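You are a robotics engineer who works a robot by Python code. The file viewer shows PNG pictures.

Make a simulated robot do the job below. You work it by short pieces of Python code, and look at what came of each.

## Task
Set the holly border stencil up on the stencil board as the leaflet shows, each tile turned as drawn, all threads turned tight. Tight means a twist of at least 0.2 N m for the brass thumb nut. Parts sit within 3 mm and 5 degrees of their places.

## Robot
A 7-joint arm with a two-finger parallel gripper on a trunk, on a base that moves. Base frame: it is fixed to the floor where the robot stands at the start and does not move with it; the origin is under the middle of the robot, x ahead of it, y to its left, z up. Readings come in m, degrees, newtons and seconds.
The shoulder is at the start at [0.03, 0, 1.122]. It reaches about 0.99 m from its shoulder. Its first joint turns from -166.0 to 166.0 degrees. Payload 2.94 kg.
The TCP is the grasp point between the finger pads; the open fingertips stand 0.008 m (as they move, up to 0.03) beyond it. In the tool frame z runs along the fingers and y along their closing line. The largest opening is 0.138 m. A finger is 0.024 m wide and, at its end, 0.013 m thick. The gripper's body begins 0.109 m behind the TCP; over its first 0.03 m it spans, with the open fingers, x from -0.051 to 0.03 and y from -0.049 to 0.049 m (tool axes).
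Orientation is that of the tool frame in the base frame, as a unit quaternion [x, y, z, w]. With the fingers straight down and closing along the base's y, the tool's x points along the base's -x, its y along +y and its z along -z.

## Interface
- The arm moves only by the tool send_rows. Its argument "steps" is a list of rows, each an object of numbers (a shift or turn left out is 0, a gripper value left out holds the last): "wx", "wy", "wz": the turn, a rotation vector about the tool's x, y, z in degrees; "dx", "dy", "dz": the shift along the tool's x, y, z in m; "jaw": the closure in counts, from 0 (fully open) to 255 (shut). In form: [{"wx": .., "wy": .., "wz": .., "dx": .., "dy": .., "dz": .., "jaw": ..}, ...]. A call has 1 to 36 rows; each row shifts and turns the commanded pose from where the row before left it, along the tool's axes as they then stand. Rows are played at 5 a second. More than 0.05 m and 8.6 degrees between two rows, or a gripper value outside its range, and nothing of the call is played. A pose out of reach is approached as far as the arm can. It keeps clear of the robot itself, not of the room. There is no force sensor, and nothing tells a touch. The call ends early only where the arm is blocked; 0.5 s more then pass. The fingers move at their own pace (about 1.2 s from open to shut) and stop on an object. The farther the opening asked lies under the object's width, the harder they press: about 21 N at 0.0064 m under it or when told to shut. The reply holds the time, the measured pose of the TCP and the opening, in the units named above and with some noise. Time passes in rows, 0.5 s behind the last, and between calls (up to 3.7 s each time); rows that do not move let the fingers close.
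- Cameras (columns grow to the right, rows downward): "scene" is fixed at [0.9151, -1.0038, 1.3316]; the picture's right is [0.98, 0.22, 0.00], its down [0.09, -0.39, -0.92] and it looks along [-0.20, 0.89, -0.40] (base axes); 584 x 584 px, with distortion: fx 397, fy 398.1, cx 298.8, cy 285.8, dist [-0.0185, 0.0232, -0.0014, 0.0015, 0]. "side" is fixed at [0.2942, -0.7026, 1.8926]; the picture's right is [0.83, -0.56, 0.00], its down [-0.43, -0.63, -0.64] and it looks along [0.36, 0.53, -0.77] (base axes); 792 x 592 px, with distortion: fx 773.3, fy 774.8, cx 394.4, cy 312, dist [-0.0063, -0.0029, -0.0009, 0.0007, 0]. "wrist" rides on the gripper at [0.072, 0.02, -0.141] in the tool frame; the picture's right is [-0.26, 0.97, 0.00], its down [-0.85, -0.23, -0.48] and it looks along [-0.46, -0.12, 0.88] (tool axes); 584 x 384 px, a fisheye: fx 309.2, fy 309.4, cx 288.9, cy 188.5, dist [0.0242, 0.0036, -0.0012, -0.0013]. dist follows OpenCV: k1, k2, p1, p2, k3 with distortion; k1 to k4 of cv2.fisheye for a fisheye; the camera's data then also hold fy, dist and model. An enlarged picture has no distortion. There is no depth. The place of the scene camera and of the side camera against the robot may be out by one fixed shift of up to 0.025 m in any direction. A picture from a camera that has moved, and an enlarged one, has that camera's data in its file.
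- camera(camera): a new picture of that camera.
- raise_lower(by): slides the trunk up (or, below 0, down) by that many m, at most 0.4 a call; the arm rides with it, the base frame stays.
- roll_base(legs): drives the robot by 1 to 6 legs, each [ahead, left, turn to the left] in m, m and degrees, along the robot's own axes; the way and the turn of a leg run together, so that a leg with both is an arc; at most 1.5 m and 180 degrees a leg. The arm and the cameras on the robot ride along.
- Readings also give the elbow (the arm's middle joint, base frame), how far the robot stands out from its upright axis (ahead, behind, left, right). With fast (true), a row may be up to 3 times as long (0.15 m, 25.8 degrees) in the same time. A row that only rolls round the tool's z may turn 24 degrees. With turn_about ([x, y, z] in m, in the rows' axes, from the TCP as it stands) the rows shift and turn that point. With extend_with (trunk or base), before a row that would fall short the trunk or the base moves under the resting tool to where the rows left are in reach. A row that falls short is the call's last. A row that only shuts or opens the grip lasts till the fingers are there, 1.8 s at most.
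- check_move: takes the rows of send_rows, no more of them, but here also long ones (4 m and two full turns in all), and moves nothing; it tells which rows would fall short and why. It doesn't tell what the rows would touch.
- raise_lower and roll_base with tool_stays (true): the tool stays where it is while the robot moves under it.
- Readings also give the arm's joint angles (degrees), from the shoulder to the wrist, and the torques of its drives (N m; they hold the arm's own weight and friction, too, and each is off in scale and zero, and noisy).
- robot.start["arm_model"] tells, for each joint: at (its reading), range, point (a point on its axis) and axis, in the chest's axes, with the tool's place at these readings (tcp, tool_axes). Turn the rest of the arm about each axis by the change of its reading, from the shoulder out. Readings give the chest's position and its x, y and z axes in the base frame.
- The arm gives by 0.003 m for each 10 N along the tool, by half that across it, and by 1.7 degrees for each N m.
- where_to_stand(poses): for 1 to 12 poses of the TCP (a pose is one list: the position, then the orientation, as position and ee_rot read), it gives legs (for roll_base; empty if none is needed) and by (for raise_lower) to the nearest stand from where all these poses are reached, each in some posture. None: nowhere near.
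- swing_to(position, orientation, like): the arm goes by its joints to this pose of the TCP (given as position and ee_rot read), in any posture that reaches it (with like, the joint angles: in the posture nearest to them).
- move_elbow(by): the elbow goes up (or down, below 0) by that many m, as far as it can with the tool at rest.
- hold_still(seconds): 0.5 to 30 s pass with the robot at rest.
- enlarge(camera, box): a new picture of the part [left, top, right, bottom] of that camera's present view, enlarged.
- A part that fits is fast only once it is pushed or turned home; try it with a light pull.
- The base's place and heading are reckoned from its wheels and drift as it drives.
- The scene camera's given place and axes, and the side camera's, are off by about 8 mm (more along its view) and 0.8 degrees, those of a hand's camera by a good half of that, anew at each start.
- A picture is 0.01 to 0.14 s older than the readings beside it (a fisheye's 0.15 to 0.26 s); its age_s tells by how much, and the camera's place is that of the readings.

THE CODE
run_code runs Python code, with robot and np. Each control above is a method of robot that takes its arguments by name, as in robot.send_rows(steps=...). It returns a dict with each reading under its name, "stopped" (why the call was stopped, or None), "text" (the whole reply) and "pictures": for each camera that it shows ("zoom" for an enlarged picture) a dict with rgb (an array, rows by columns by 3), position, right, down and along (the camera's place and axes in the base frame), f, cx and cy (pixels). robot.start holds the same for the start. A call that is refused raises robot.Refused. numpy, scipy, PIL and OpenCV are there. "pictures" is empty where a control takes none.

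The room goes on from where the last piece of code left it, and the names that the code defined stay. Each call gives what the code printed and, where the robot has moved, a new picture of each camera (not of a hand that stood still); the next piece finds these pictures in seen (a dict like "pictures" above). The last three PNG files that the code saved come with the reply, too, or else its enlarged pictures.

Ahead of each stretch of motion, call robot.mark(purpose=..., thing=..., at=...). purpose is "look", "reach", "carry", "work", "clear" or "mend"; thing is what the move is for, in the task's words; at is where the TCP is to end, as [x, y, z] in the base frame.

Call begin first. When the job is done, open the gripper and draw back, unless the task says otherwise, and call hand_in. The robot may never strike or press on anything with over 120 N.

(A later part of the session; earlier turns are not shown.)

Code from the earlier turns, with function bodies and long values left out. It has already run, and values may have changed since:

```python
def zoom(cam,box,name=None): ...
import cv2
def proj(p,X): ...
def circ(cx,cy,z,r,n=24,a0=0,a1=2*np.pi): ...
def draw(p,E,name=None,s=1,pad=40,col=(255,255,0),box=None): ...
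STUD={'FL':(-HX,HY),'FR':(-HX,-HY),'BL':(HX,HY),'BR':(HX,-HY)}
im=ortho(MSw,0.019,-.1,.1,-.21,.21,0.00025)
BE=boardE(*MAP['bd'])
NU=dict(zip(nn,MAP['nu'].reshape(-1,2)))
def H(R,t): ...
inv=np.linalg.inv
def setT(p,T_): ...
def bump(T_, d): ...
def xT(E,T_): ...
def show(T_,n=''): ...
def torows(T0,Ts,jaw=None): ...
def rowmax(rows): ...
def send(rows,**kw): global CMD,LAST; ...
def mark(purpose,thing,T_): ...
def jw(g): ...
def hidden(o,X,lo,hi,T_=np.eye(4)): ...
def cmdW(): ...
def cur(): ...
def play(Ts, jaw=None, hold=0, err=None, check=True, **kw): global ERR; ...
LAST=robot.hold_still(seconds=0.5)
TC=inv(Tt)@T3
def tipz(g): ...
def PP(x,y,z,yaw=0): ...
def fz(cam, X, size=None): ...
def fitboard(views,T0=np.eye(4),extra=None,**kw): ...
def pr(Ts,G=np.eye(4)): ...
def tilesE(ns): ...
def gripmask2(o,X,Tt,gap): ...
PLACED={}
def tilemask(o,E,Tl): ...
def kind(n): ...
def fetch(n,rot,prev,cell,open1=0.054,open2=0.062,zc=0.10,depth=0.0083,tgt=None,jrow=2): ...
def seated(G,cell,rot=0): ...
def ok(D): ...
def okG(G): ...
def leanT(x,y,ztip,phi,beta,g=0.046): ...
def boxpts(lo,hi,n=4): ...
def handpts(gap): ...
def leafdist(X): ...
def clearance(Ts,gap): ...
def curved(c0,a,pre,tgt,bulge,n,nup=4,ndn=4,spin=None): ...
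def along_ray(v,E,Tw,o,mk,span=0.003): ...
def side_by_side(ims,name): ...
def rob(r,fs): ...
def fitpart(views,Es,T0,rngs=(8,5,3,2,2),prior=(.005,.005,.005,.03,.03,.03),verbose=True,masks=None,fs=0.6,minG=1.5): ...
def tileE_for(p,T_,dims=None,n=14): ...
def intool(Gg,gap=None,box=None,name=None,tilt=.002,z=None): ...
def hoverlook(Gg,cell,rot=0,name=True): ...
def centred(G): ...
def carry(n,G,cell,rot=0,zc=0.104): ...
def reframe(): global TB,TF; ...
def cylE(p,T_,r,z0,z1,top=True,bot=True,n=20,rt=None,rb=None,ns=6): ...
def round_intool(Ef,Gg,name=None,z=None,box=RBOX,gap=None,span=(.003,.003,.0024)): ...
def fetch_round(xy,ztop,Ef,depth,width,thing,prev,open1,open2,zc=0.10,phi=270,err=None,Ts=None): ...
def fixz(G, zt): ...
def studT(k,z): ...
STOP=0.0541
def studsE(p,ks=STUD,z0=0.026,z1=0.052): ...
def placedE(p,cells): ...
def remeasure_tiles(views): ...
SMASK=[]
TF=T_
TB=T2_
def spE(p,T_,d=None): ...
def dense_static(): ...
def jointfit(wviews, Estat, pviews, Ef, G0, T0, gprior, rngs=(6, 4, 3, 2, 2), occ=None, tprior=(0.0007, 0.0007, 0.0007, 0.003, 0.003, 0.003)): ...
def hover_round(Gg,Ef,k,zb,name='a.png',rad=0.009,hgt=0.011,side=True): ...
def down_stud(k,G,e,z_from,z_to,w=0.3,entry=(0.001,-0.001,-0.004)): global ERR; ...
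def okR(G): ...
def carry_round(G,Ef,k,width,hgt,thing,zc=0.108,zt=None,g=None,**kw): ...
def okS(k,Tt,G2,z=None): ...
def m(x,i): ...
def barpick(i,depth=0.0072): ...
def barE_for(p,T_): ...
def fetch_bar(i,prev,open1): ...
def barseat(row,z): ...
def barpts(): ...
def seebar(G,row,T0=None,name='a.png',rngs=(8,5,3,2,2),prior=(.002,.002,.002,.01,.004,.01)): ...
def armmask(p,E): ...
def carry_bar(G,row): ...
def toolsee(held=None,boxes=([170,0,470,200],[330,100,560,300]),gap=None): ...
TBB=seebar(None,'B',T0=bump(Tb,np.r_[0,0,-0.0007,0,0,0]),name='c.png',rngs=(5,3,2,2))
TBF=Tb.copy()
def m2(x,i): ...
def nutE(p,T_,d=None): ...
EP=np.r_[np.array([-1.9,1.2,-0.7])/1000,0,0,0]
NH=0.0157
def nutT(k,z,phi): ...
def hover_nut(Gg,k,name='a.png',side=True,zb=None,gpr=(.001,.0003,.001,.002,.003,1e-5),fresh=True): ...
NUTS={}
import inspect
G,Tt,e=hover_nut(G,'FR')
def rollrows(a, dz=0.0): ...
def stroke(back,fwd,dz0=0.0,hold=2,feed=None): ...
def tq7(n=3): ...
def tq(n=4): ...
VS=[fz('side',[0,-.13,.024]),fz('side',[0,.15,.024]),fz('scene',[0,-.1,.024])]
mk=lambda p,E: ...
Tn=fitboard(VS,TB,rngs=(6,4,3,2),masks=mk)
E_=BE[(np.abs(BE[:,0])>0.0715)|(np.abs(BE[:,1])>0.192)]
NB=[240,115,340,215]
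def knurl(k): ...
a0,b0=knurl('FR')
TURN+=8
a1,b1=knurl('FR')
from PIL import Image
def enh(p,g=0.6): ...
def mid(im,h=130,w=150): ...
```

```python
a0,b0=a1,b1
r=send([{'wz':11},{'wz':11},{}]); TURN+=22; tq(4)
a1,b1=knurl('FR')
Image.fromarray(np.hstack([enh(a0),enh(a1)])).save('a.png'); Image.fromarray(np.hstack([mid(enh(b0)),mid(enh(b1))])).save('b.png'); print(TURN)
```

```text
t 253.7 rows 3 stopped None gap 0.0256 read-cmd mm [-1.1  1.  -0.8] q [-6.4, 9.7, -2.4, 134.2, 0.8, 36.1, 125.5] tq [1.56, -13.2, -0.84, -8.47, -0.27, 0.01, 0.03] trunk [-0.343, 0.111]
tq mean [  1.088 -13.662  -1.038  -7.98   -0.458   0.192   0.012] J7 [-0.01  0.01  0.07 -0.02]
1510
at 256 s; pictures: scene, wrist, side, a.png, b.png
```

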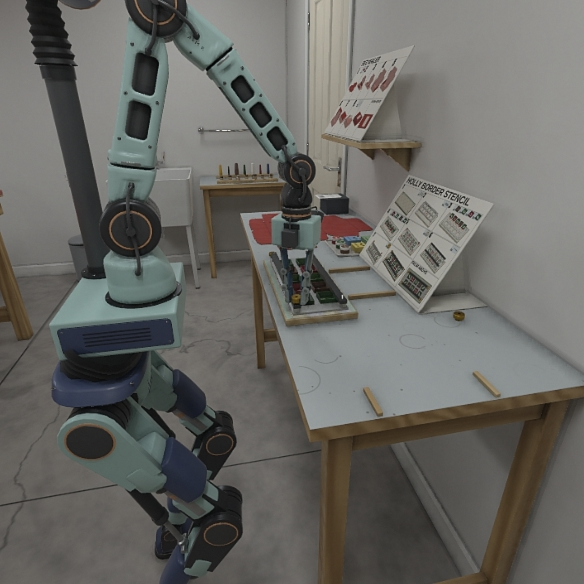

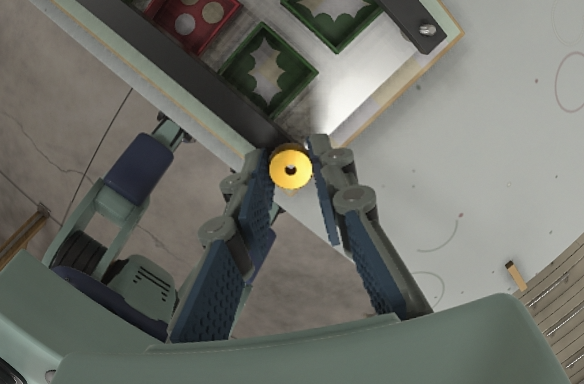

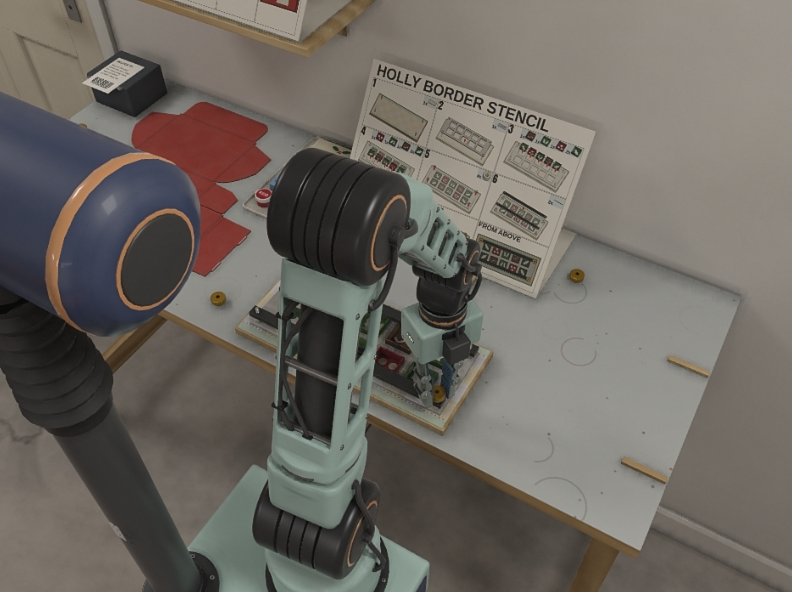

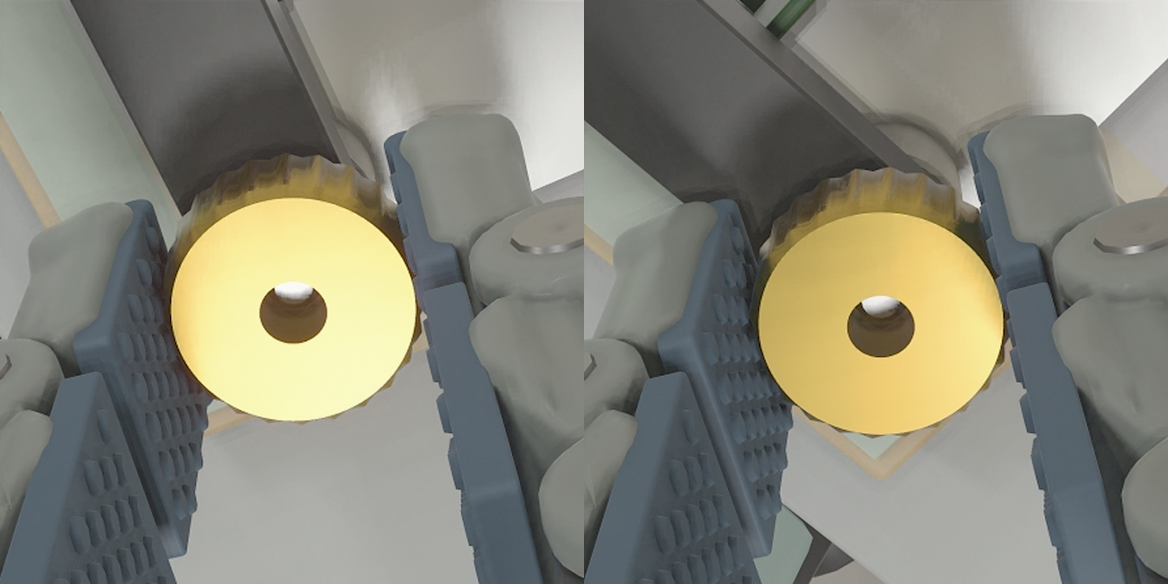

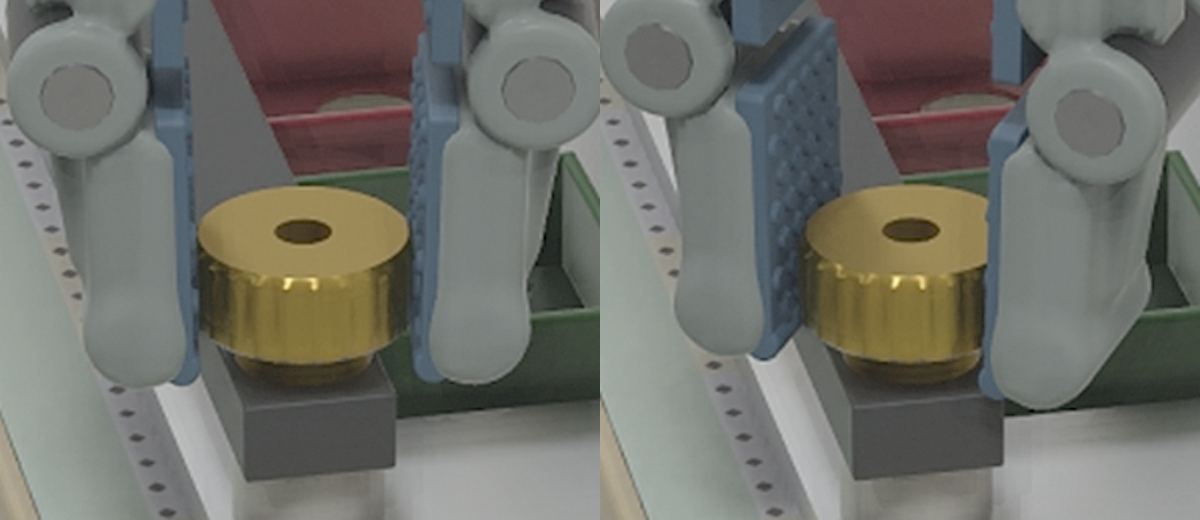

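```python
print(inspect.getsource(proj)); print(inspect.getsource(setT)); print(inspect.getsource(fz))
def topfit(p,T_):
    E=np.vstack([circ(0,0,0,0.0123,48),circ(0,0,0,0.0034,20)])
    return fitpart([p],E,T_,rngs=(14,8,4,2),prior=(.003,.003,1e-5,1e-5,1e-5,1e-5),fs=1.0)
def unwrap(p,T_,mode):
    th=np.radians(np.arange(0,360,0.25))
    if mode=='side': pts=[np.c_[0.0129*np.cos(th),0.0129*np.sin(th),np.full_like(th,-z)] for z in np.linspace(-0.001,0.012,60)]
    else: pts=[np.c_[r*np.cos(th),r*np.sin(th),np.full_like(th,-0.001)] for r in np.linspace(0.011,0.0145,40)]
    uv=np.array([proj(p,xT(q,T_)) for q in pts]).astype(np.float32)
    return cv2.remap(enh(p),uv[...,0],uv[...,1],cv2.INTER_CUBIC)
ims=[]
for a in(a0,a1):
    p=setT(a,TC); Gk=topfit(p,H(G[:3,:3],[0.001,0,0.018])); ims+= [unwrap(p,Gk,'side')]
for a in(a0,a1):
    p=setT(a,TC); Gk=topfit(p,H(G[:3,:3],[0.001,0,0.018])); ims+= [unwrap(p,Gk,'rim')]
for b in(b0,b1):
    Tk=fitpart([b],nutE(b,studT('FR',0.0608)),studT('FR',0.0608),rngs=(10,6,3,2),prior=(.002,.002,1e-4,1e-5,1e-5,1e-5)); ims+=[unwrap(b,Tk,'side')]
im=np.vstack(ims); 
for x in range(0,1440,60): im[::6,x]=(255,0,0)
Image.fromarray(im).save('a.png')
```

```text
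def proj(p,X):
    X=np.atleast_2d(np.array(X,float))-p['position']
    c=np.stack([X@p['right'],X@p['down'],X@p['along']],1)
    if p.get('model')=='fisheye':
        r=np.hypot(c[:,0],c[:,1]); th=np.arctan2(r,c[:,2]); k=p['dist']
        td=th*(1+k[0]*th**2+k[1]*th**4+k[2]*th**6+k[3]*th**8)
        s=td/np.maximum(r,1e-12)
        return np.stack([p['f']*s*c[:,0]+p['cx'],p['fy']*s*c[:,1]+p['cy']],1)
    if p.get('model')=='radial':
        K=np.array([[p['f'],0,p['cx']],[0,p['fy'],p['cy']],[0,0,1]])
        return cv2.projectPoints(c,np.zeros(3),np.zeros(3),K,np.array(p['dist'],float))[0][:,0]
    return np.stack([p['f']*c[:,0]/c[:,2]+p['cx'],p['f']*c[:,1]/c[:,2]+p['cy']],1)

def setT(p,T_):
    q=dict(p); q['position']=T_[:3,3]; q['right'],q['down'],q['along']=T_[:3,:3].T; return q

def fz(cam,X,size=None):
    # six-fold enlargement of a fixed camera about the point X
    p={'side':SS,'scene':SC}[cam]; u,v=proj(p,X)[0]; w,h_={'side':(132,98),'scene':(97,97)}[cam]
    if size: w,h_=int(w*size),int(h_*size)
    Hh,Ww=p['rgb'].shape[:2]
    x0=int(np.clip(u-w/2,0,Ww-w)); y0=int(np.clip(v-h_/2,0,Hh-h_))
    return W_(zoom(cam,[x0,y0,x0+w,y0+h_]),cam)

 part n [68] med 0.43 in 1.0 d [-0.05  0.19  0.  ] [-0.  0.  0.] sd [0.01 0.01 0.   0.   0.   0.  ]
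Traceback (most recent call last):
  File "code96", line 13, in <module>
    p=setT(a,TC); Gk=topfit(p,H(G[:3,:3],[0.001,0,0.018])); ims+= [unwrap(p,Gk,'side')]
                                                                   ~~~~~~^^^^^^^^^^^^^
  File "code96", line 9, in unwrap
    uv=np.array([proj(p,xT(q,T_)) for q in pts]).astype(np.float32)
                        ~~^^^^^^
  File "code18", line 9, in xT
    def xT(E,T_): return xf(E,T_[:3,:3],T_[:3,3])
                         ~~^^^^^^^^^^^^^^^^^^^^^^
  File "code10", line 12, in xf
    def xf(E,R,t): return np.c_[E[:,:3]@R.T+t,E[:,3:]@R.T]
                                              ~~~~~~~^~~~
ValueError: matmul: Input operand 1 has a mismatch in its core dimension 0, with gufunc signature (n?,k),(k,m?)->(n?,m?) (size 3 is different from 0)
at 256 s; pictures: none, as the robot has not moved
```

```python
def unwrap(p,T_,mode):
    th=np.radians(np.arange(0,360,0.25))
    if mode=='side': pts=[np.c_[0.0129*np.cos(th),0.0129*np.sin(th),np.full_like(th,-z)] for z in np.linspace(-0.001,0.012,60)]
    else: pts=[np.c_[r*np.cos(th),r*np.sin(th),np.full_like(th,-0.001)] for r in np.linspace(0.011,0.0145,40)]
    uv=np.array([proj(p,q@T_[:3,:3].T+T_[:3,3]) for q in pts]).astype(np.float32)
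    return cv2.remap(enh(p),uv[...,0],uv[...,1],cv2.INTER_CUBIC)
ims=[];Gs=[]
for a in(a0,a1):
    p=setT(a,TC); Gk=topfit(p,H(G[:3,:3],[0.001,0,0.018])); show(Gk); Gs.append((p,Gk))
ims=[unwrap(p,Gk,'side') for p,Gk in Gs]+[unwrap(p,Gk,'rim') for p,Gk in Gs]
for b in(b0,b1):
    Tk=fitpart([b],nutE(b,studT('FR',0.0608)),studT('FR',0.0608),rngs=(10,6,3,2),prior=(.002,.002,1e-4,1e-5,1e-5,1e-5)); ims+=[unwrap(b,Tk,'side')]
im=np.vstack(ims); 
for x in range(0,1440,60): im[::6,x]=(255,0,0)
Image.fromarray(cv2.resize(im,None,fx=1,fy=2)).save('a.png')
```

```text
part n [68] med 0.43 in 1.0 d [-0.05  0.19  0.  ] [-0.  0.  0.] sd [0.01 0.01 0.   0.   0.   0.  ]
 [ 0.95  0.19 18.  ] yaw -90.00 up-lean x,y deg [-0. -0.]
 part n [68] med 0.07 in 1.0 d [-1.63  0.14  0.  ] [-0.  0. -0.] sd [0.01 0.01 0.   0.   0.   0.  ]
 [-0.63  0.14 18.  ] yaw -90.00 up-lean x,y deg [-0. -0.]
 part n [91] med 0.43 in 0.84 d [-0.76 -0.29  0.  ] [ 0. -0.  0.] sd [0.03 0.09 0.04 0.   0.   0.  ]
 part n [77] med 0.56 in 0.78 d [ 0.26 -0.12  0.  ] [ 0. -0.  0.] sd [0.04 0.09 0.04 0.   0.   0.  ]
at 256 s; pictures: a.png
```

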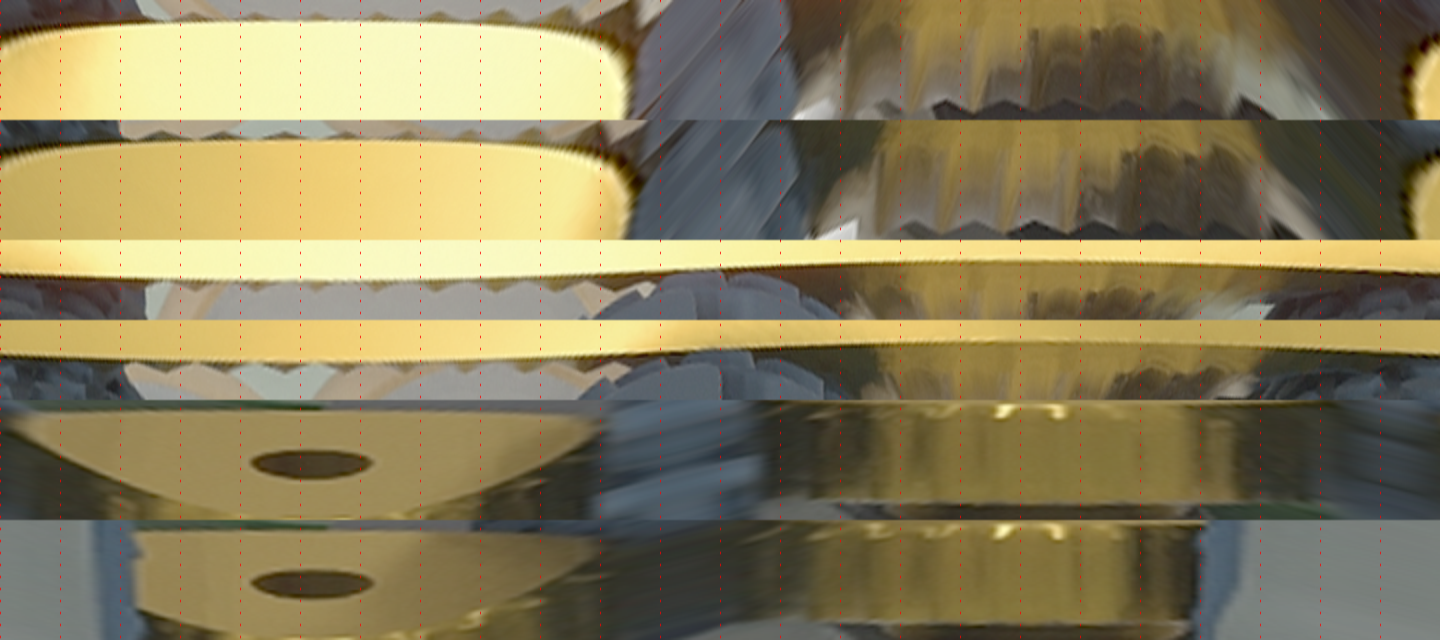

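```python
a0,b0=a1,b1
for i in range(4): r=send([{'wz':4.5}])
TURN+=18; tq(3)
a1,b1=knurl('FR')
def phases(pairs,k,name='a.png'):
    ims=[];Gs=[]
    for a,b in pairs:
        p=setT(a,TC); Gk=topfit(p,H(G[:3,:3],[0.0,0,0.018])); show(Gk); ims.append(unwrap(p,Gk,'side'))
    for a,b in pairs:
        Tk=fitpart([b],nutE(b,studT(k,0.0608)),studT(k,0.0608),rngs=(10,6,3,2),prior=(.002,.002,1e-4,1e-5,1e-5,1e-5)); ims+=[unwrap(b,Tk,'side')]
    im=np.vstack(ims)
    for x in range(0,1440,60): im[::6,x]=(255,0,0)
    Image.fromarray(cv2.resize(im,None,fx=1,fy=2)).save(name)
phases([(a0,b0),(a1,b1)],'FR')
Image.fromarray(np.hstack([mid(enh(b0)),mid(enh(b1))])).save('b.png')
```

```text
t 256.5 rows 1 stopped None gap 0.0251 read-cmd mm [-1.1 -0.3 -1. ] q [-6.9, 9.5, -3.0, 134.5, 0.9, 35.9, 129.5] tq [0.69, -13.14, -0.79, -8.55, 0.11, -0.28, 0.22] trunk [-0.343, 0.111]
t 257.1 rows 1 stopped None gap 0.0257 read-cmd mm [-1.2 -0.2 -0.6] q [-7.5, 9.6, -3.6, 134.4, 1.0, 36.2, 133.9] tq [0.17, -13.51, -0.57, -9.31, 0.4, -0.26, 0.25] trunk [-0.343, 0.111]
t 257.5 rows 1 stopped None gap 0.0259 read-cmd mm [-0.8  0.5  0.2] q [-8.1, 9.7, -4.2, 134.1, 1.1, 36.4, 138.0] tq [0.37, -13.77, -0.82, -8.97, 0.34, -0.34, 0.17] trunk [-0.343, 0.111]
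t 258.2 rows 1 stopped None gap 0.0259 read-cmd mm [-0.4 -1.  -0.1] q [-8.7, 9.9, -4.9, 134.1, 1.4, 36.3, 142.9] tq [-0.02, -13.52, -0.5, -9.24, 0.05, -0.14, 0.17] trunk [-0.343, 0.111]
tq mean [  0.333 -13.827  -0.09   -8.843   0.297  -0.183   0.017] J7 [ 0.08 -0.05  0.02]
 part n [68] med 0.07 in 1.0 d [-0.63  0.14  0.  ] [-0.  0. -0.] sd [0.01 0.01 0.   0.   0.   0.  ]
 [-0.63  0.14 18.  ] yaw -90.00 up-lean x,y deg [-0. -0.]
 part n [68] med 0.13 in 1.0 d [-0.07  0.11  0.  ] [-0.  0.  0.] sd [0.01 0.01 0.   0.   0.   0.  ]
 [-0.07  0.11 18.  ] yaw -90.00 up-lean x,y deg [-0. -0.]
 part n [77] med 0.56 in 0.78 d [ 0.26 -0.12  0.  ] [ 0. -0.  0.] sd [0.04 0.09 0.04 0.   0.   0.  ]
 part n [70] med 0.55 in 0.71 d [0.7  0.29 0.01] [-0. -0. -0.] sd [0.03 0.09 0.04 0.   0.   0.  ]
at 260 s; pictures: scene, wrist, side, a.png, b.png
```

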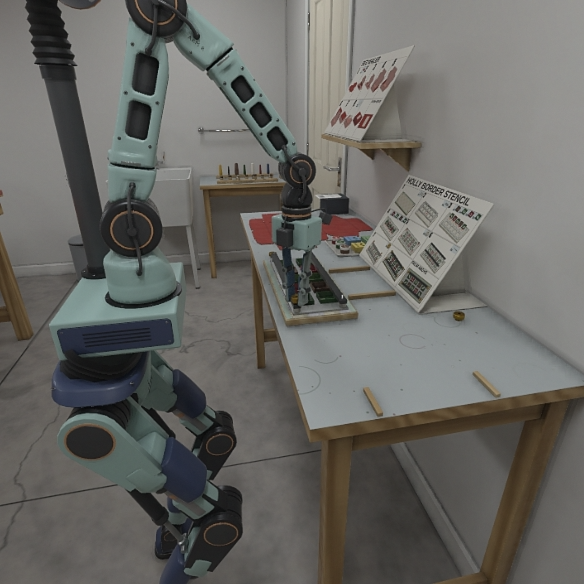

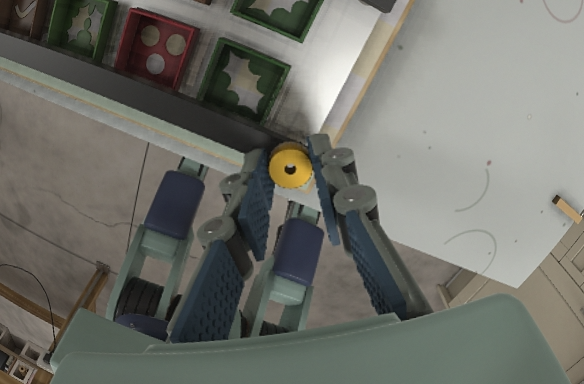

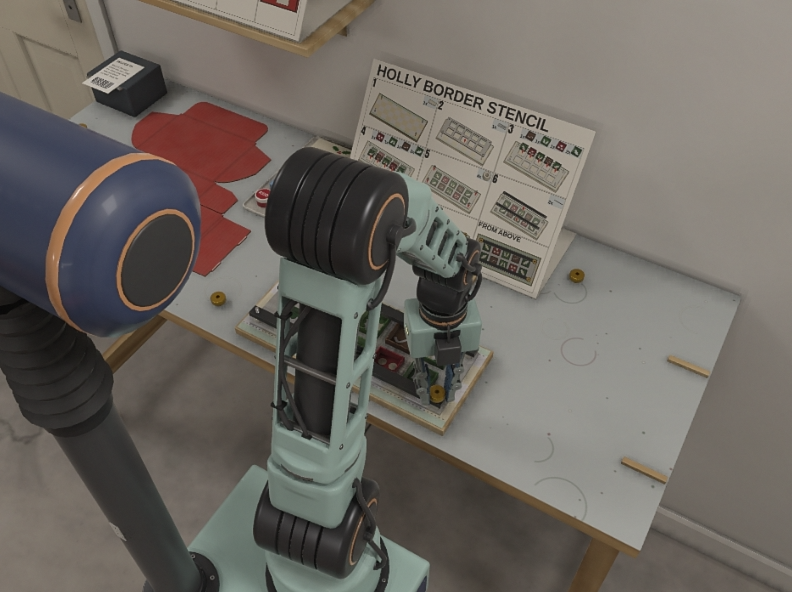

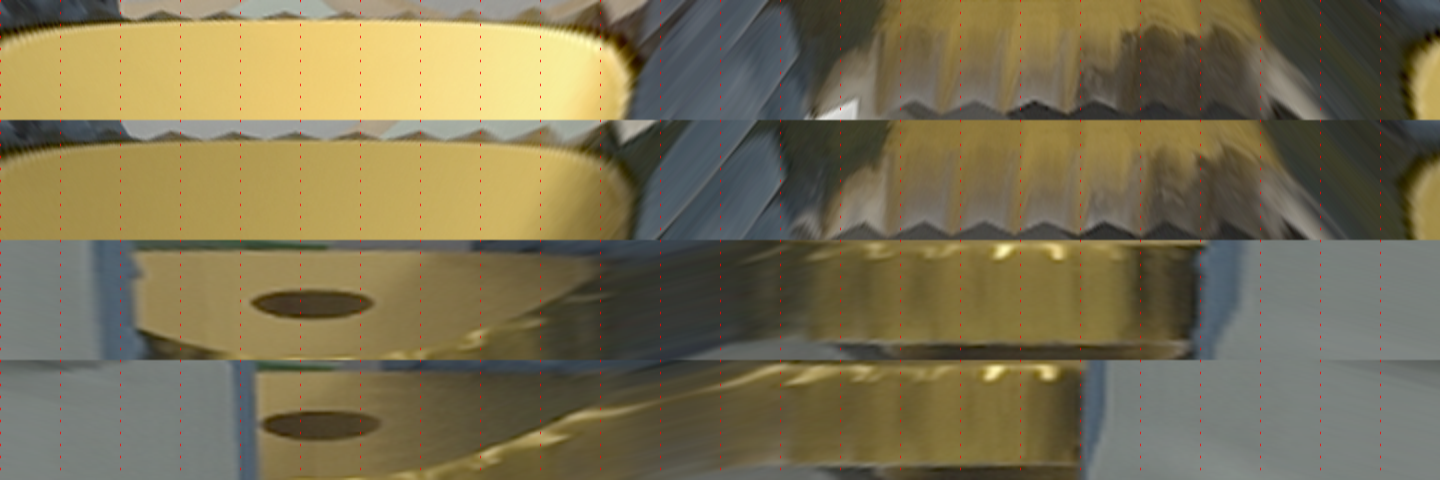

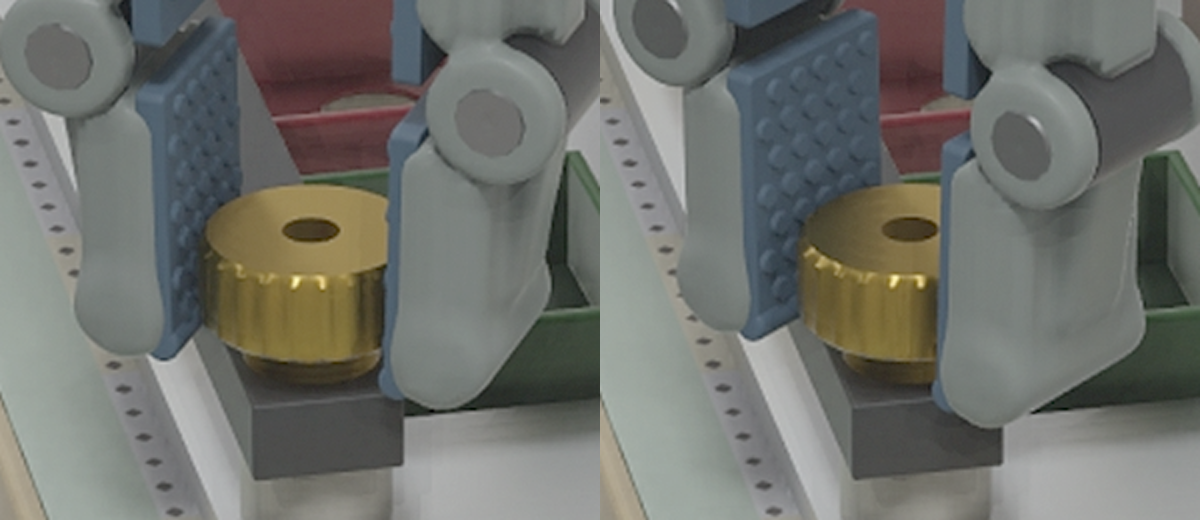

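```python
print(NU)
x,y=NU['nB'][:2] if np.ndim(NU['nB'])==1 else NU['nB'][:2,3]
for phi in(210,225,240,255,270):
    print(phi,[round(clearance([leanT(x,y,0.006,phi,b,g=0.026)],0.038)*1000) for b in(-6,-8,-10,-12,-15)])
show(cur(),'cur')
```

```text
{'nB': array([ 0.3227, -0.2523]), 'nR': array([ 0.2945, -0.3761]), 'nL': array([-0.0467,  0.2685])}
 clearance leaflet, wall, shelf mm [ -1.  54. 425.]
 clearance leaflet, wall, shelf mm [ -3.  58. 429.]
 clearance leaflet, wall, shelf mm [  1.  63. 432.]
 clearance leaflet, wall, shelf mm [  3.  67. 436.]
 clearance leaflet, wall, shelf mm [  4.  74. 442.]
210 [-1, -3, 1, 3, 4]
 clearance leaflet, wall, shelf mm [  1.  50. 427.]
 clearance leaflet, wall, shelf mm [ -2.  53. 432.]
 clearance leaflet, wall, shelf mm [  2.  57. 437.]
 clearance leaflet, wall, shelf mm [  7.  60. 442.]
 clearance leaflet, wall, shelf mm [ 12.  66. 449.]
225 [1, -2, 2, 7, 12]
 clearance leaflet, wall, shelf mm [  2.  49. 432.]
 clearance leaflet, wall, shelf mm [  5.  52. 439.]
 clearance leaflet, wall, shelf mm [  9.  54. 445.]
 clearance leaflet, wall, shelf mm [ 13.  57. 450.]
 clearance leaflet, wall, shelf mm [ 17.  61. 458.]
240 [2, 5, 9, 13, 17]
 clearance leaflet, wall, shelf mm [  4.  53. 441.]
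 clearance leaflet, wall, shelf mm [  8.  55. 448.]
 clearance leaflet, wall, shelf mm [ 12.  56. 455.]
 clearance leaflet, wall, shelf mm [ 17.  57. 461.]
 clearance leaflet, wall, shelf mm [ 24.  59. 468.]
255 [4, 8, 12, 17, 24]
 clearance leaflet, wall, shelf mm [  2.  61. 453.]
 clearance leaflet, wall, shelf mm [  7.  61. 460.]
 clearance leaflet, wall, shelf mm [ 12.  61. 467.]
 clearance leaflet, wall, shelf mm [ 17.  61. 473.]
 clearance leaflet, wall, shelf mm [ 24.  61. 480.]
270 [2, 7, 12, 17, 24]
cur [ -56.43 -169.69   79.45] yaw 40.00 up-lean x,y deg [-0.    0.01]
at 260 s; pictures: none, as the robot has not moved
```

```python
LP=np.array([[0.242+0.149*s,y_,0.265*s] for s in np.linspace(0,1.02,70) for y_ in np.r_[-0.210:-0.1:0.005,-0.1:0.22:0.02]]+[[x_,-0.21,0.003] for x_ in np.arange(0.24,0.44,0.005)])
def dense_clear(Ts,gap):
    g=gap/2; B=[([-.013,-g-.013,0],[.013,g+.013,tipz(gap)]),([-.015,-g-.025,-.11],[.015,g+.025,.002]),([-.052,-.05,-.18],[.031,.05,-.109]),([.03,0,-.2],[.105,.05,-.125]),([-.055,-.055,-.33],[.055,.055,-.18])]
    out=[]
    for T_ in Ts:
        Q=(LP-T_[:3,3])@T_[:3,:3]
        out.append(min(np.linalg.norm(np.maximum(np.maximum(np.array(lo)-Q,Q-np.array(hi)),0),axis=1).min() for lo,hi in B)-0.003)
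    return np.array(out)
NUTS['FR']=studT('FR',0.0608)
tgt=leanT(x,y,0.0065,258,-14,g=0.026); pre=tgt@H(np.eye(3),[0,0,-0.065]); pre[1,3]-=0.006
c0=cur(); a=c0.copy(); a[2,3]=0.112
Ts=curved(c0,a,pre,tgt,[0,-0.045,0.0],29,nup=4,ndn=5,spin=218); pr(Ts); print(len(Ts)); print((dense_clear(Ts,0.038)*1000).round(0)); clearance(Ts,0.038)
rows=torows(cmdW(),[bump(T_,-EP) for T_ in Ts]); print(rowmax(rows)); print(robot.check_move(steps=rows)['text'])
print([round(T_[2,3]*1000-30) for T_ in Ts])
```

```text
-56 -170 84 | -56 -170 96 | -53 -172 108 | -43 -180 112 | -29 -190 111 | -15 -200 111 | -1 -209 110 | 13 -217 110 | 27 -225 109 | 41 -233 109 | 54 -240 108 | 68 -247 108 | 82 -253 107 | 96 -258 107 | 110 -263 106 | 124 -268 106 | 138 -272 105 | 152 -276 105 | 165 -279 104 | 179 -282 104 | 193 -284 103 | 207 -285 103 | 221 -286 102 | 235 -287 102 | 249 -287 101 | 262 -287 101 | 276 -286 100 | 290 -285 100 | 304 -283 99 | 315 -280 93 | 319 -274 77 | 320 -266 56 | 321 -261 41 | 321 -259 35
34
[261. 267. 270. 260. 245. 231. 218. 205. 193. 182. 170. 157. 146. 135. 126. 117. 108.  99.  90.  82.  75.  68.  62.  56.  50.  46.  43.  41.  41.  40.  37.
  30.  25.  21.]
 clearance leaflet, wall, shelf mm [ 22.  59. 373.]
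(np.float64(0.022225049808622412), np.float64(8.090649708885662))
every row is in reach
[54, 66, 78, 82, 81, 81, 80, 80, 79, 79, 78, 78, 77, 77, 76, 76, 75, 75, 74, 74, 73, 73, 72, 72, 71, 71, 70, 70, 69, 63, 47, 26, 11, 5]
at 260 s; pictures: scene, wrist, side
```

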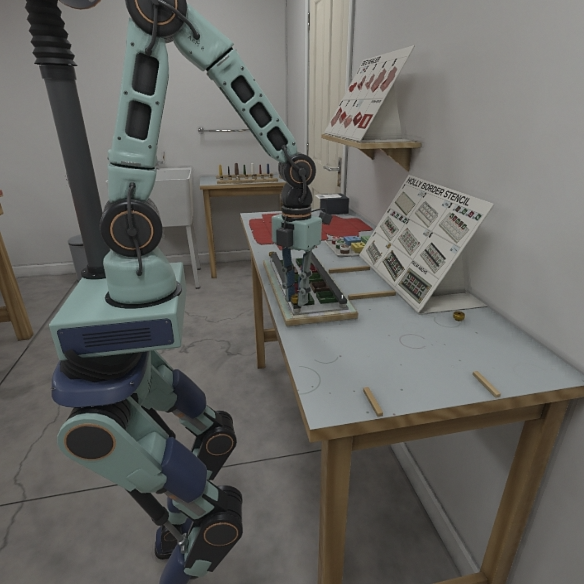

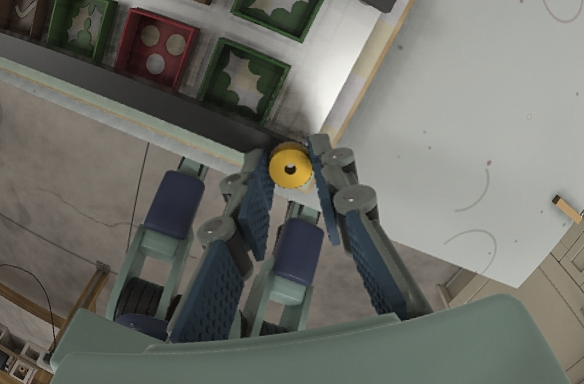

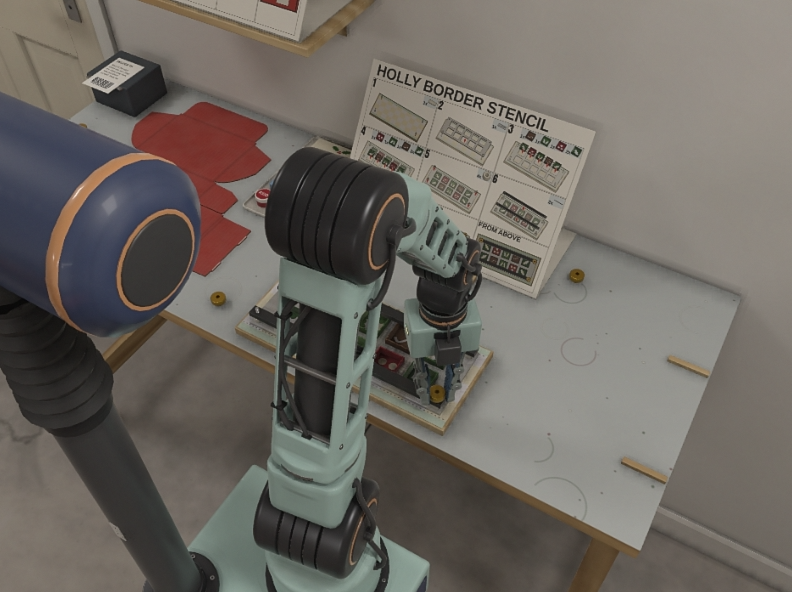

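```python
mark('clear','brass thumb nut',a); send([{'jaw':jw(0.038)}])
mark('reach','brass thumb nut',tgt); play(Ts,hold=2,err=EP)
Gg=inv(cur())@PP(x,y,NH); G,z=round_intool(nutE,Gg,name='a.png'); show(G,'in tool'); show(Gg,'wanted'); show(cur()@G,'nut W')
v=fz('scene',[x,y,0.012],0.6); draw(v,xT(nutE(v,PP(x,y,NH)),PP(x,y,NH)),'b.png',box=[0,0,584,584])
```

```text
t 260.9 rows 1 stopped None gap 0.038 read-cmd mm [-1.4  0.8  0.9] q [-8.9, 9.4, -4.9, 134.6, 1.1, 35.8, 143.4] tq [0.23, -10.48, -0.04, -6.42, 0.05, -0.02, 0.04] trunk [-0.343, 0.111]
t 268.4 rows 36 stopped None gap 0.038 read-cmd mm [-1.6  1.5  0.8] q [20.0, 75.0, 37.8, 30.8, -22.7, 78.0, -82.0] tq [0.13, -27.08, 2.66, -7.25, 0.45, -0.2, -0.01] trunk [-0.343, 0.111]
 part n [74] med 0.62 in 0.69 d [ 0.02  0.19 -0.05] [ 0.    0.02 -0.  ] sd [0.04 0.01 0.08 0.77 0.77 0.  ]
in tool [-3.41  0.19 22.64] yaw -101.65 up-lean x,y deg [13.88 -0.  ]
wanted [-2.23 -0.   20.89] yaw -101.65 up-lean x,y deg [13.86 -0.  ]
nut W [ 322.84 -250.68   14.29] yaw -0.00 up-lean x,y deg [0.   0.02]
at 268 s; pictures: scene, wrist, side, a.png, b.png
```

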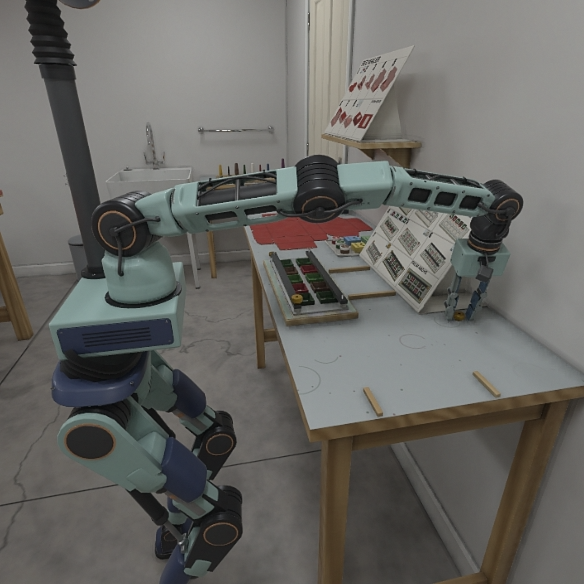

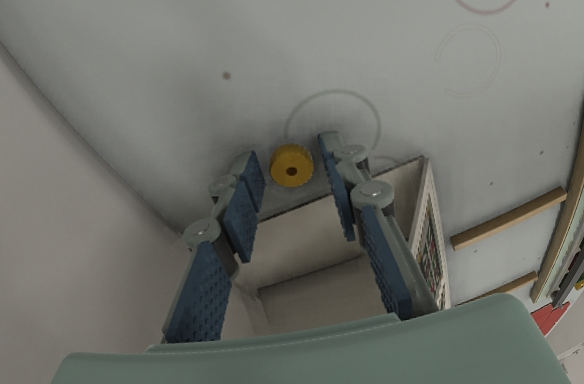

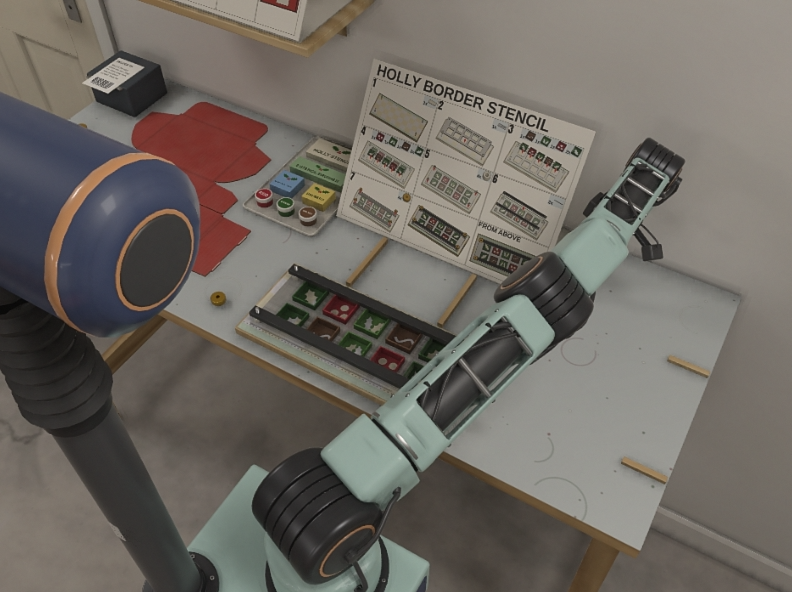

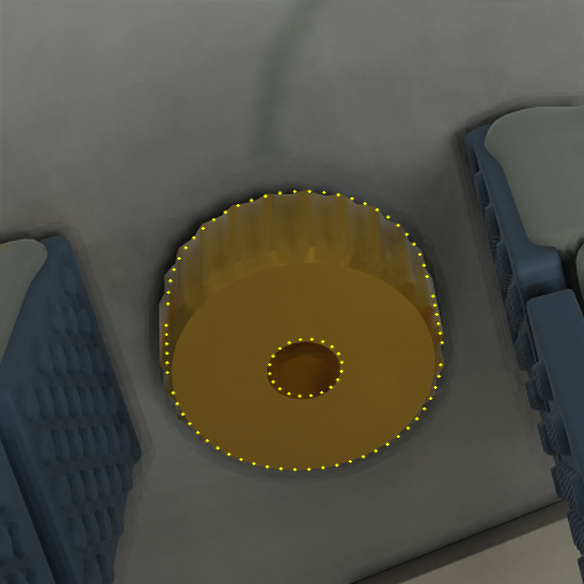

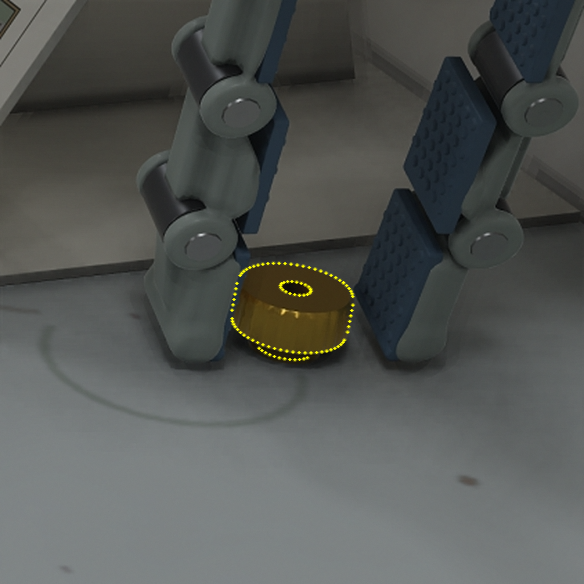

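```python
G=fixz(G,0.0218); G[1,3]=0.0001; G[:3,:3]=Gg[:3,:3]; show(G,'G')
c0=cur(); a=c0@H(np.eye(3),[0,0,-0.072]); a[1,3]-=0.006
hov=studT('BR',STOP+0.004+NH)@inv(G); pre=hov.copy(); pre[2,3]+=0.012
Ts=curved(c0,a,pre,hov,[0,-0.025,0.0],10,nup=5,ndn=3); pr(Ts); print((dense_clear(Ts,0.026)*1000).round(0)); show(hov,'hov')
assert dense_clear(Ts,0.026).min()>0.018
send([{'jaw':255}]); mark('carry','brass thumb nut',hov); play(Ts,hold=2,err=np.array([-0.0025,0.002,-0.0009,0,0,0]))
G,Tt,e=hover_nut(G,'BR',gpr=(.001,.0003,.001,.002,.015,1e-5))
```

```text
G [-3.02  0.1  21.8 ] yaw -101.65 up-lean x,y deg [13.86 -0.  ]
321 -261 41 | 320 -267 59 | 319 -275 82 | 310 -280 100 | 285 -280 105 | 252 -275 106 | 219 -267 106 | 186 -255 106 | 153 -240 106 | 120 -223 106 | 87 -202 106 | 62 -184 103 | 54 -178 97 | 54 -178 94
[ 25.  33.  39.  43.  46.  48.  51.  67.  90. 116. 143. 165. 170. 169.]
hov [  54.24 -177.83   94.22] yaw -102.00 up-lean x,y deg [ -2.88 -13.56]
t 269.2 rows 1 stopped None gap 0.0255 read-cmd mm [-1.6  1.7  0.9] q [20.0, 75.0, 37.7, 30.8, -22.7, 78.0, -82.0] tq [0.4, -26.12, 2.75, -7.55, 0.45, -0.15, 0.01] trunk [-0.343, 0.111]
t 272.5 rows 16 stopped None gap 0.0255 read-cmd mm [-2.6 -0.6 -0.2] q [48.6, 29.8, 51.2, 115.6, -13.2, 42.7, -70.2] tq [0.28, -13.24, 3.61, -7.24, 0.32, -0.13, -0.02] trunk [-0.343, 0.111]
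 part n [62] med 0.67 in 0.65 d [-0.38 -0.02  1.07] [-0.02  0.03  0.  ] sd [0.04 0.02 0.1  0.78 0.78 0.  ]
 joint n [218, 150, 69, 73] med [0.14, 0.23, 0.84, 0.57] tool d [-0.39 -0.91  0.23] [ 0.03  0.29 -0.08] G d [-0.   -0.18 -0.33] [ 0.01  0.92 -0.  ]
 seen-cmd [-2.89  1.09 -0.67] [ 0.03  0.29 -0.08]
 nut foot - stud top [-0.91 -1.95  4.36] nut top z 74.16
 in tool [-2.23  0.22 21.47] yaw -101.61 up-lean x,y deg [14.75 -0.01]
at 273 s; pictures: scene, wrist, side, a.png
```

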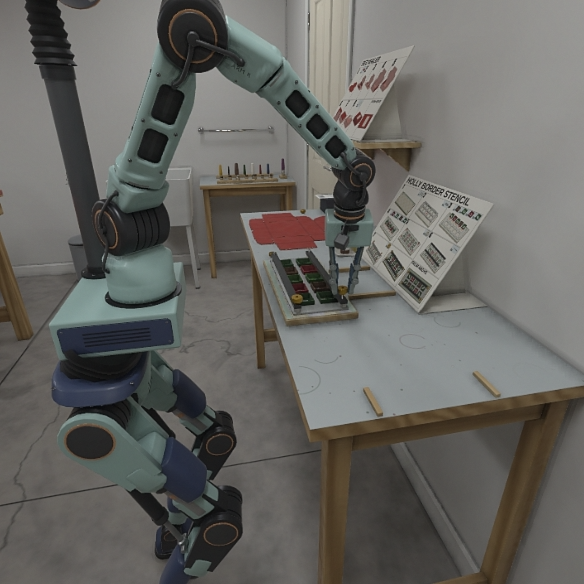

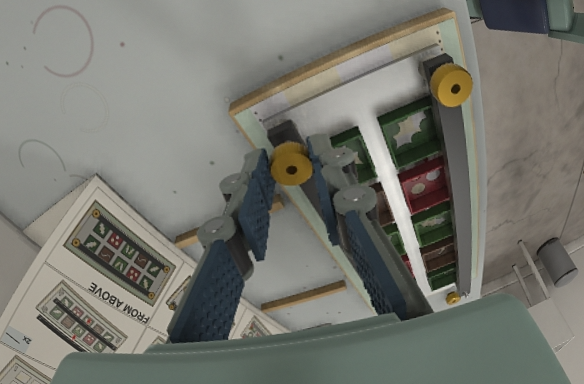

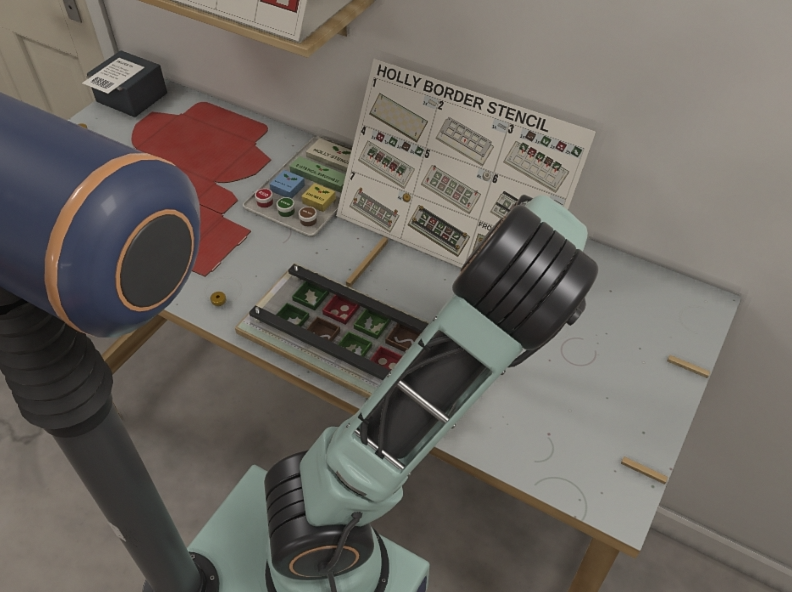

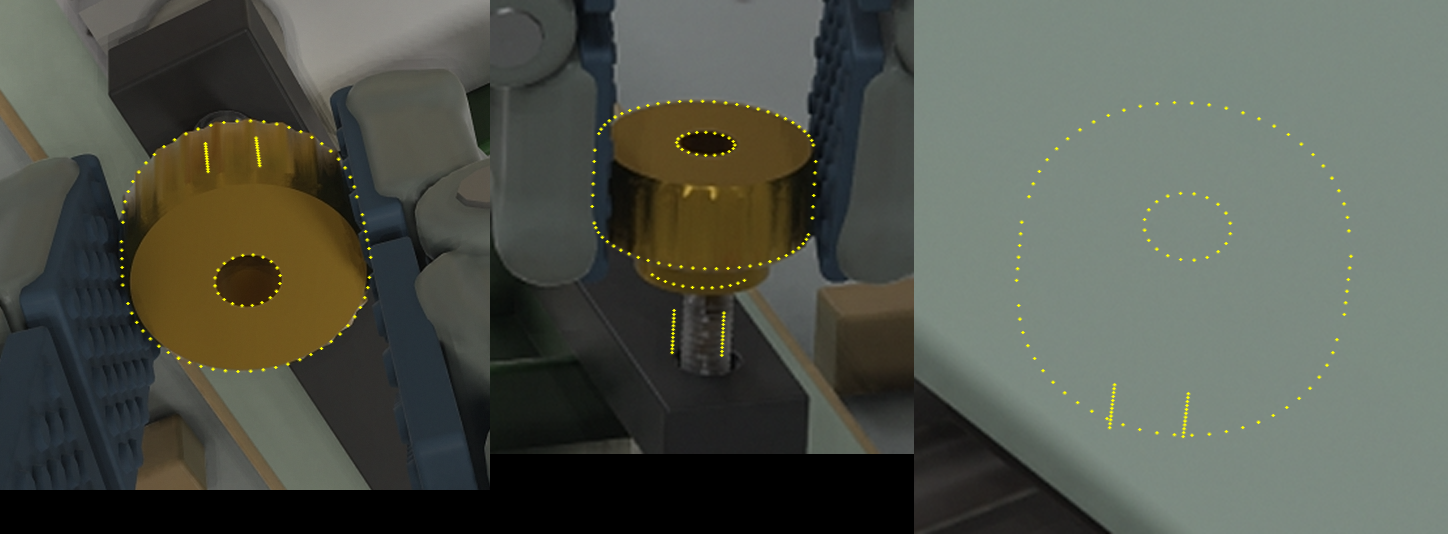

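```python
print(len(SMASK),[ (np.round(s[0],3),np.round(s[1],3),np.round(s[2][:3,3],3)) for s in SMASK])
def shiftall(Tn):
    global TB,TF,TBB,TBF,SMASK
    D=Tn@inv(TB); TB=Tn; TF=D@TF; TBB=D@TBB; TBF=D@TBF
    for k in PLACED: PLACED[k]=D@PLACED[k]
    for k in NUTS: NUTS[k]=D@NUTS[k]
    SMASK=[(lo,hi,D@T_) for lo,hi,T_ in SMASK]
def boardnow(rngs=(10,6,4,3,2),name='b.png'):
    VS=[fz('side',[0,-.13,.024]),fz('side',[0,.15,.024]),fz('scene',[0,-.1,.024])]
    mk=lambda p,E: gripmask2(p['position'],E,cur(),LAST['finger_gap'])|(armmask(p,E) if p.get('cam')=='side' else False)
    Tn=fitboard(VS,TB,rngs=rngs,masks=mk); show(Tn,'board')
    E_=BE[(np.abs(BE[:,0])>0.0715)|(np.abs(BE[:,1])>0.192)]
    side_by_side([draw(p,np.vstack([xT(E_,Tn),xT(studsE(p,['FL','BL','BR'],z0=0.045),Tn@inv(TB))]),s=1) for p in VS],name); return Tn
Tn=boardnow()
```

```text
6 [(array([-0.01 , -0.01 , -0.012]), array([0.01 , 0.01 , 0.001]), array([-0.056, -0.17 ,  0.035])), (array([-0.01 , -0.01 , -0.012]), array([0.01 , 0.01 , 0.001]), array([ 0.056, -0.17 ,  0.035])), (array([-0.01 , -0.01 , -0.012]), array([0.01 , 0.01 , 0.001]), array([-0.056,  0.17 ,  0.035])), (array([-0.01 , -0.01 , -0.012]), array([0.01 , 0.01 , 0.001]), array([0.056, 0.17 , 0.035])), (array([-0.01 , -0.184, -0.011]), array([0.01 , 0.184, 0.001]), array([ 0.056, -0.   ,  0.045])), (array([-0.01 , -0.184, -0.011]), array([0.01 , 0.184, 0.001]), array([-0.056,  0.   ,  0.045]))]
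 part n [29, 82] med 0.47 in 0.75 d [ 1.1  -0.59 -0.  ] [-0.   0.   0.4] sd [0.03 0.04 0.   0.   0.   0.23]
board [ 0.87 -0.4  -0.  ] yaw 0.43 up-lean x,y deg [0. 0.]
at 273 s; pictures: none, as the robot has not moved
```

View /tmp/b.png

```text
The path /tmp/b.png does not exist. Please provide a valid path.
```

View /workdir/runs/start0/b.png

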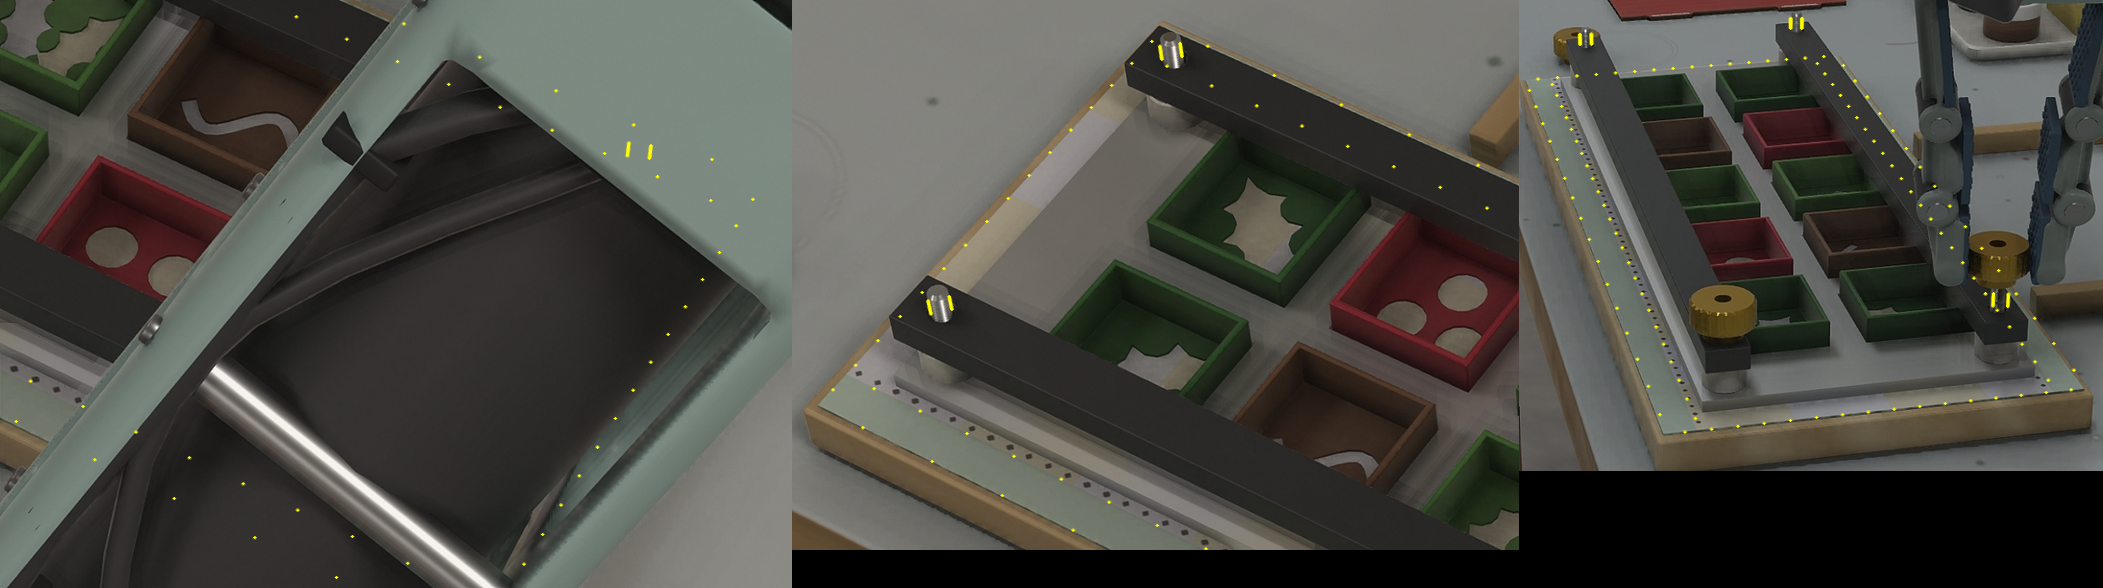

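```python
def boardnow(studs=('FL','BL','BR'),rngs=(8,5,3,2,2),name='b.png',extra=True):
    VS=[fz('side',[0,-.13,.024]),fz('side',[0,.15,.024]),fz('scene',[0,-.1,.024])]
    E_=BE[(np.abs(BE[:,0])>0.0715)|(np.abs(BE[:,1])>0.192)]
    Es=[]
    for p in VS:
        o=p['position']; E=xT(E_,TB); m=tilemask(o,E,list(PLACED.values()))
        for lo,hi,T_ in SMASK: m|=hidden(o,E,lo,hi,T_)
        for T_ in NUTS.values(): m|=hidden(o,E,[-.014,-.014,-NH],[.014,.014,.001],T_)
        E=np.vstack([E[~m]]+([studsE(p,studs,z0=0.0465)] if len(studs) else [])+[xT(nutE(p,T_)[:-12],T_) for T_ in NUTS.values()])
        m=gripmask2(o,E,cur(),LAST['finger_gap'])|(armmask(p,E) if p.get('cam')=='side' else False)
        Es.append(xT(E[~m],inv(TB)))
    Tn=fitpart(VS,Es,TB,rngs=rngs,prior=(.003,.003,1e-5,1e-5,1e-5,.02)); show(Tn,'board')
    print({k:((Tn@[*STUD[k],0,1])[:2]*1000).round(2) for k in STUD})
    ims=[draw(p,xT(e,Tn),s=1) for p,e in zip(VS,Es)]; side_by_side(ims[1:],name); return Tn
Tn=boardnow()
v=fz('scene',studT('BR',0.055)[:3,3],0.6); draw(v,xT(studsE(v,['BR'],z0=0.045),Tn@inv(TB)),'c.png',box=[150,150,450,450],s=3)
```

```text
part n [71, 230] med 0.16 in 0.93 d [ 0.51 -0.61  0.  ] [-0.    0.    0.15] sd [0.02 0.02 0.   0.   0.   0.09]
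board [ 0.28 -0.41  0.  ] yaw 0.18 up-lean x,y deg [0. 0.]
{'FL': array([-56.24, 169.41]), 'FR': array([ -55.2 , -170.58]), 'BL': array([ 55.76, 169.76]), 'BR': array([  56.8 , -170.24])}
at 273 s; pictures: b.png, c.png
```

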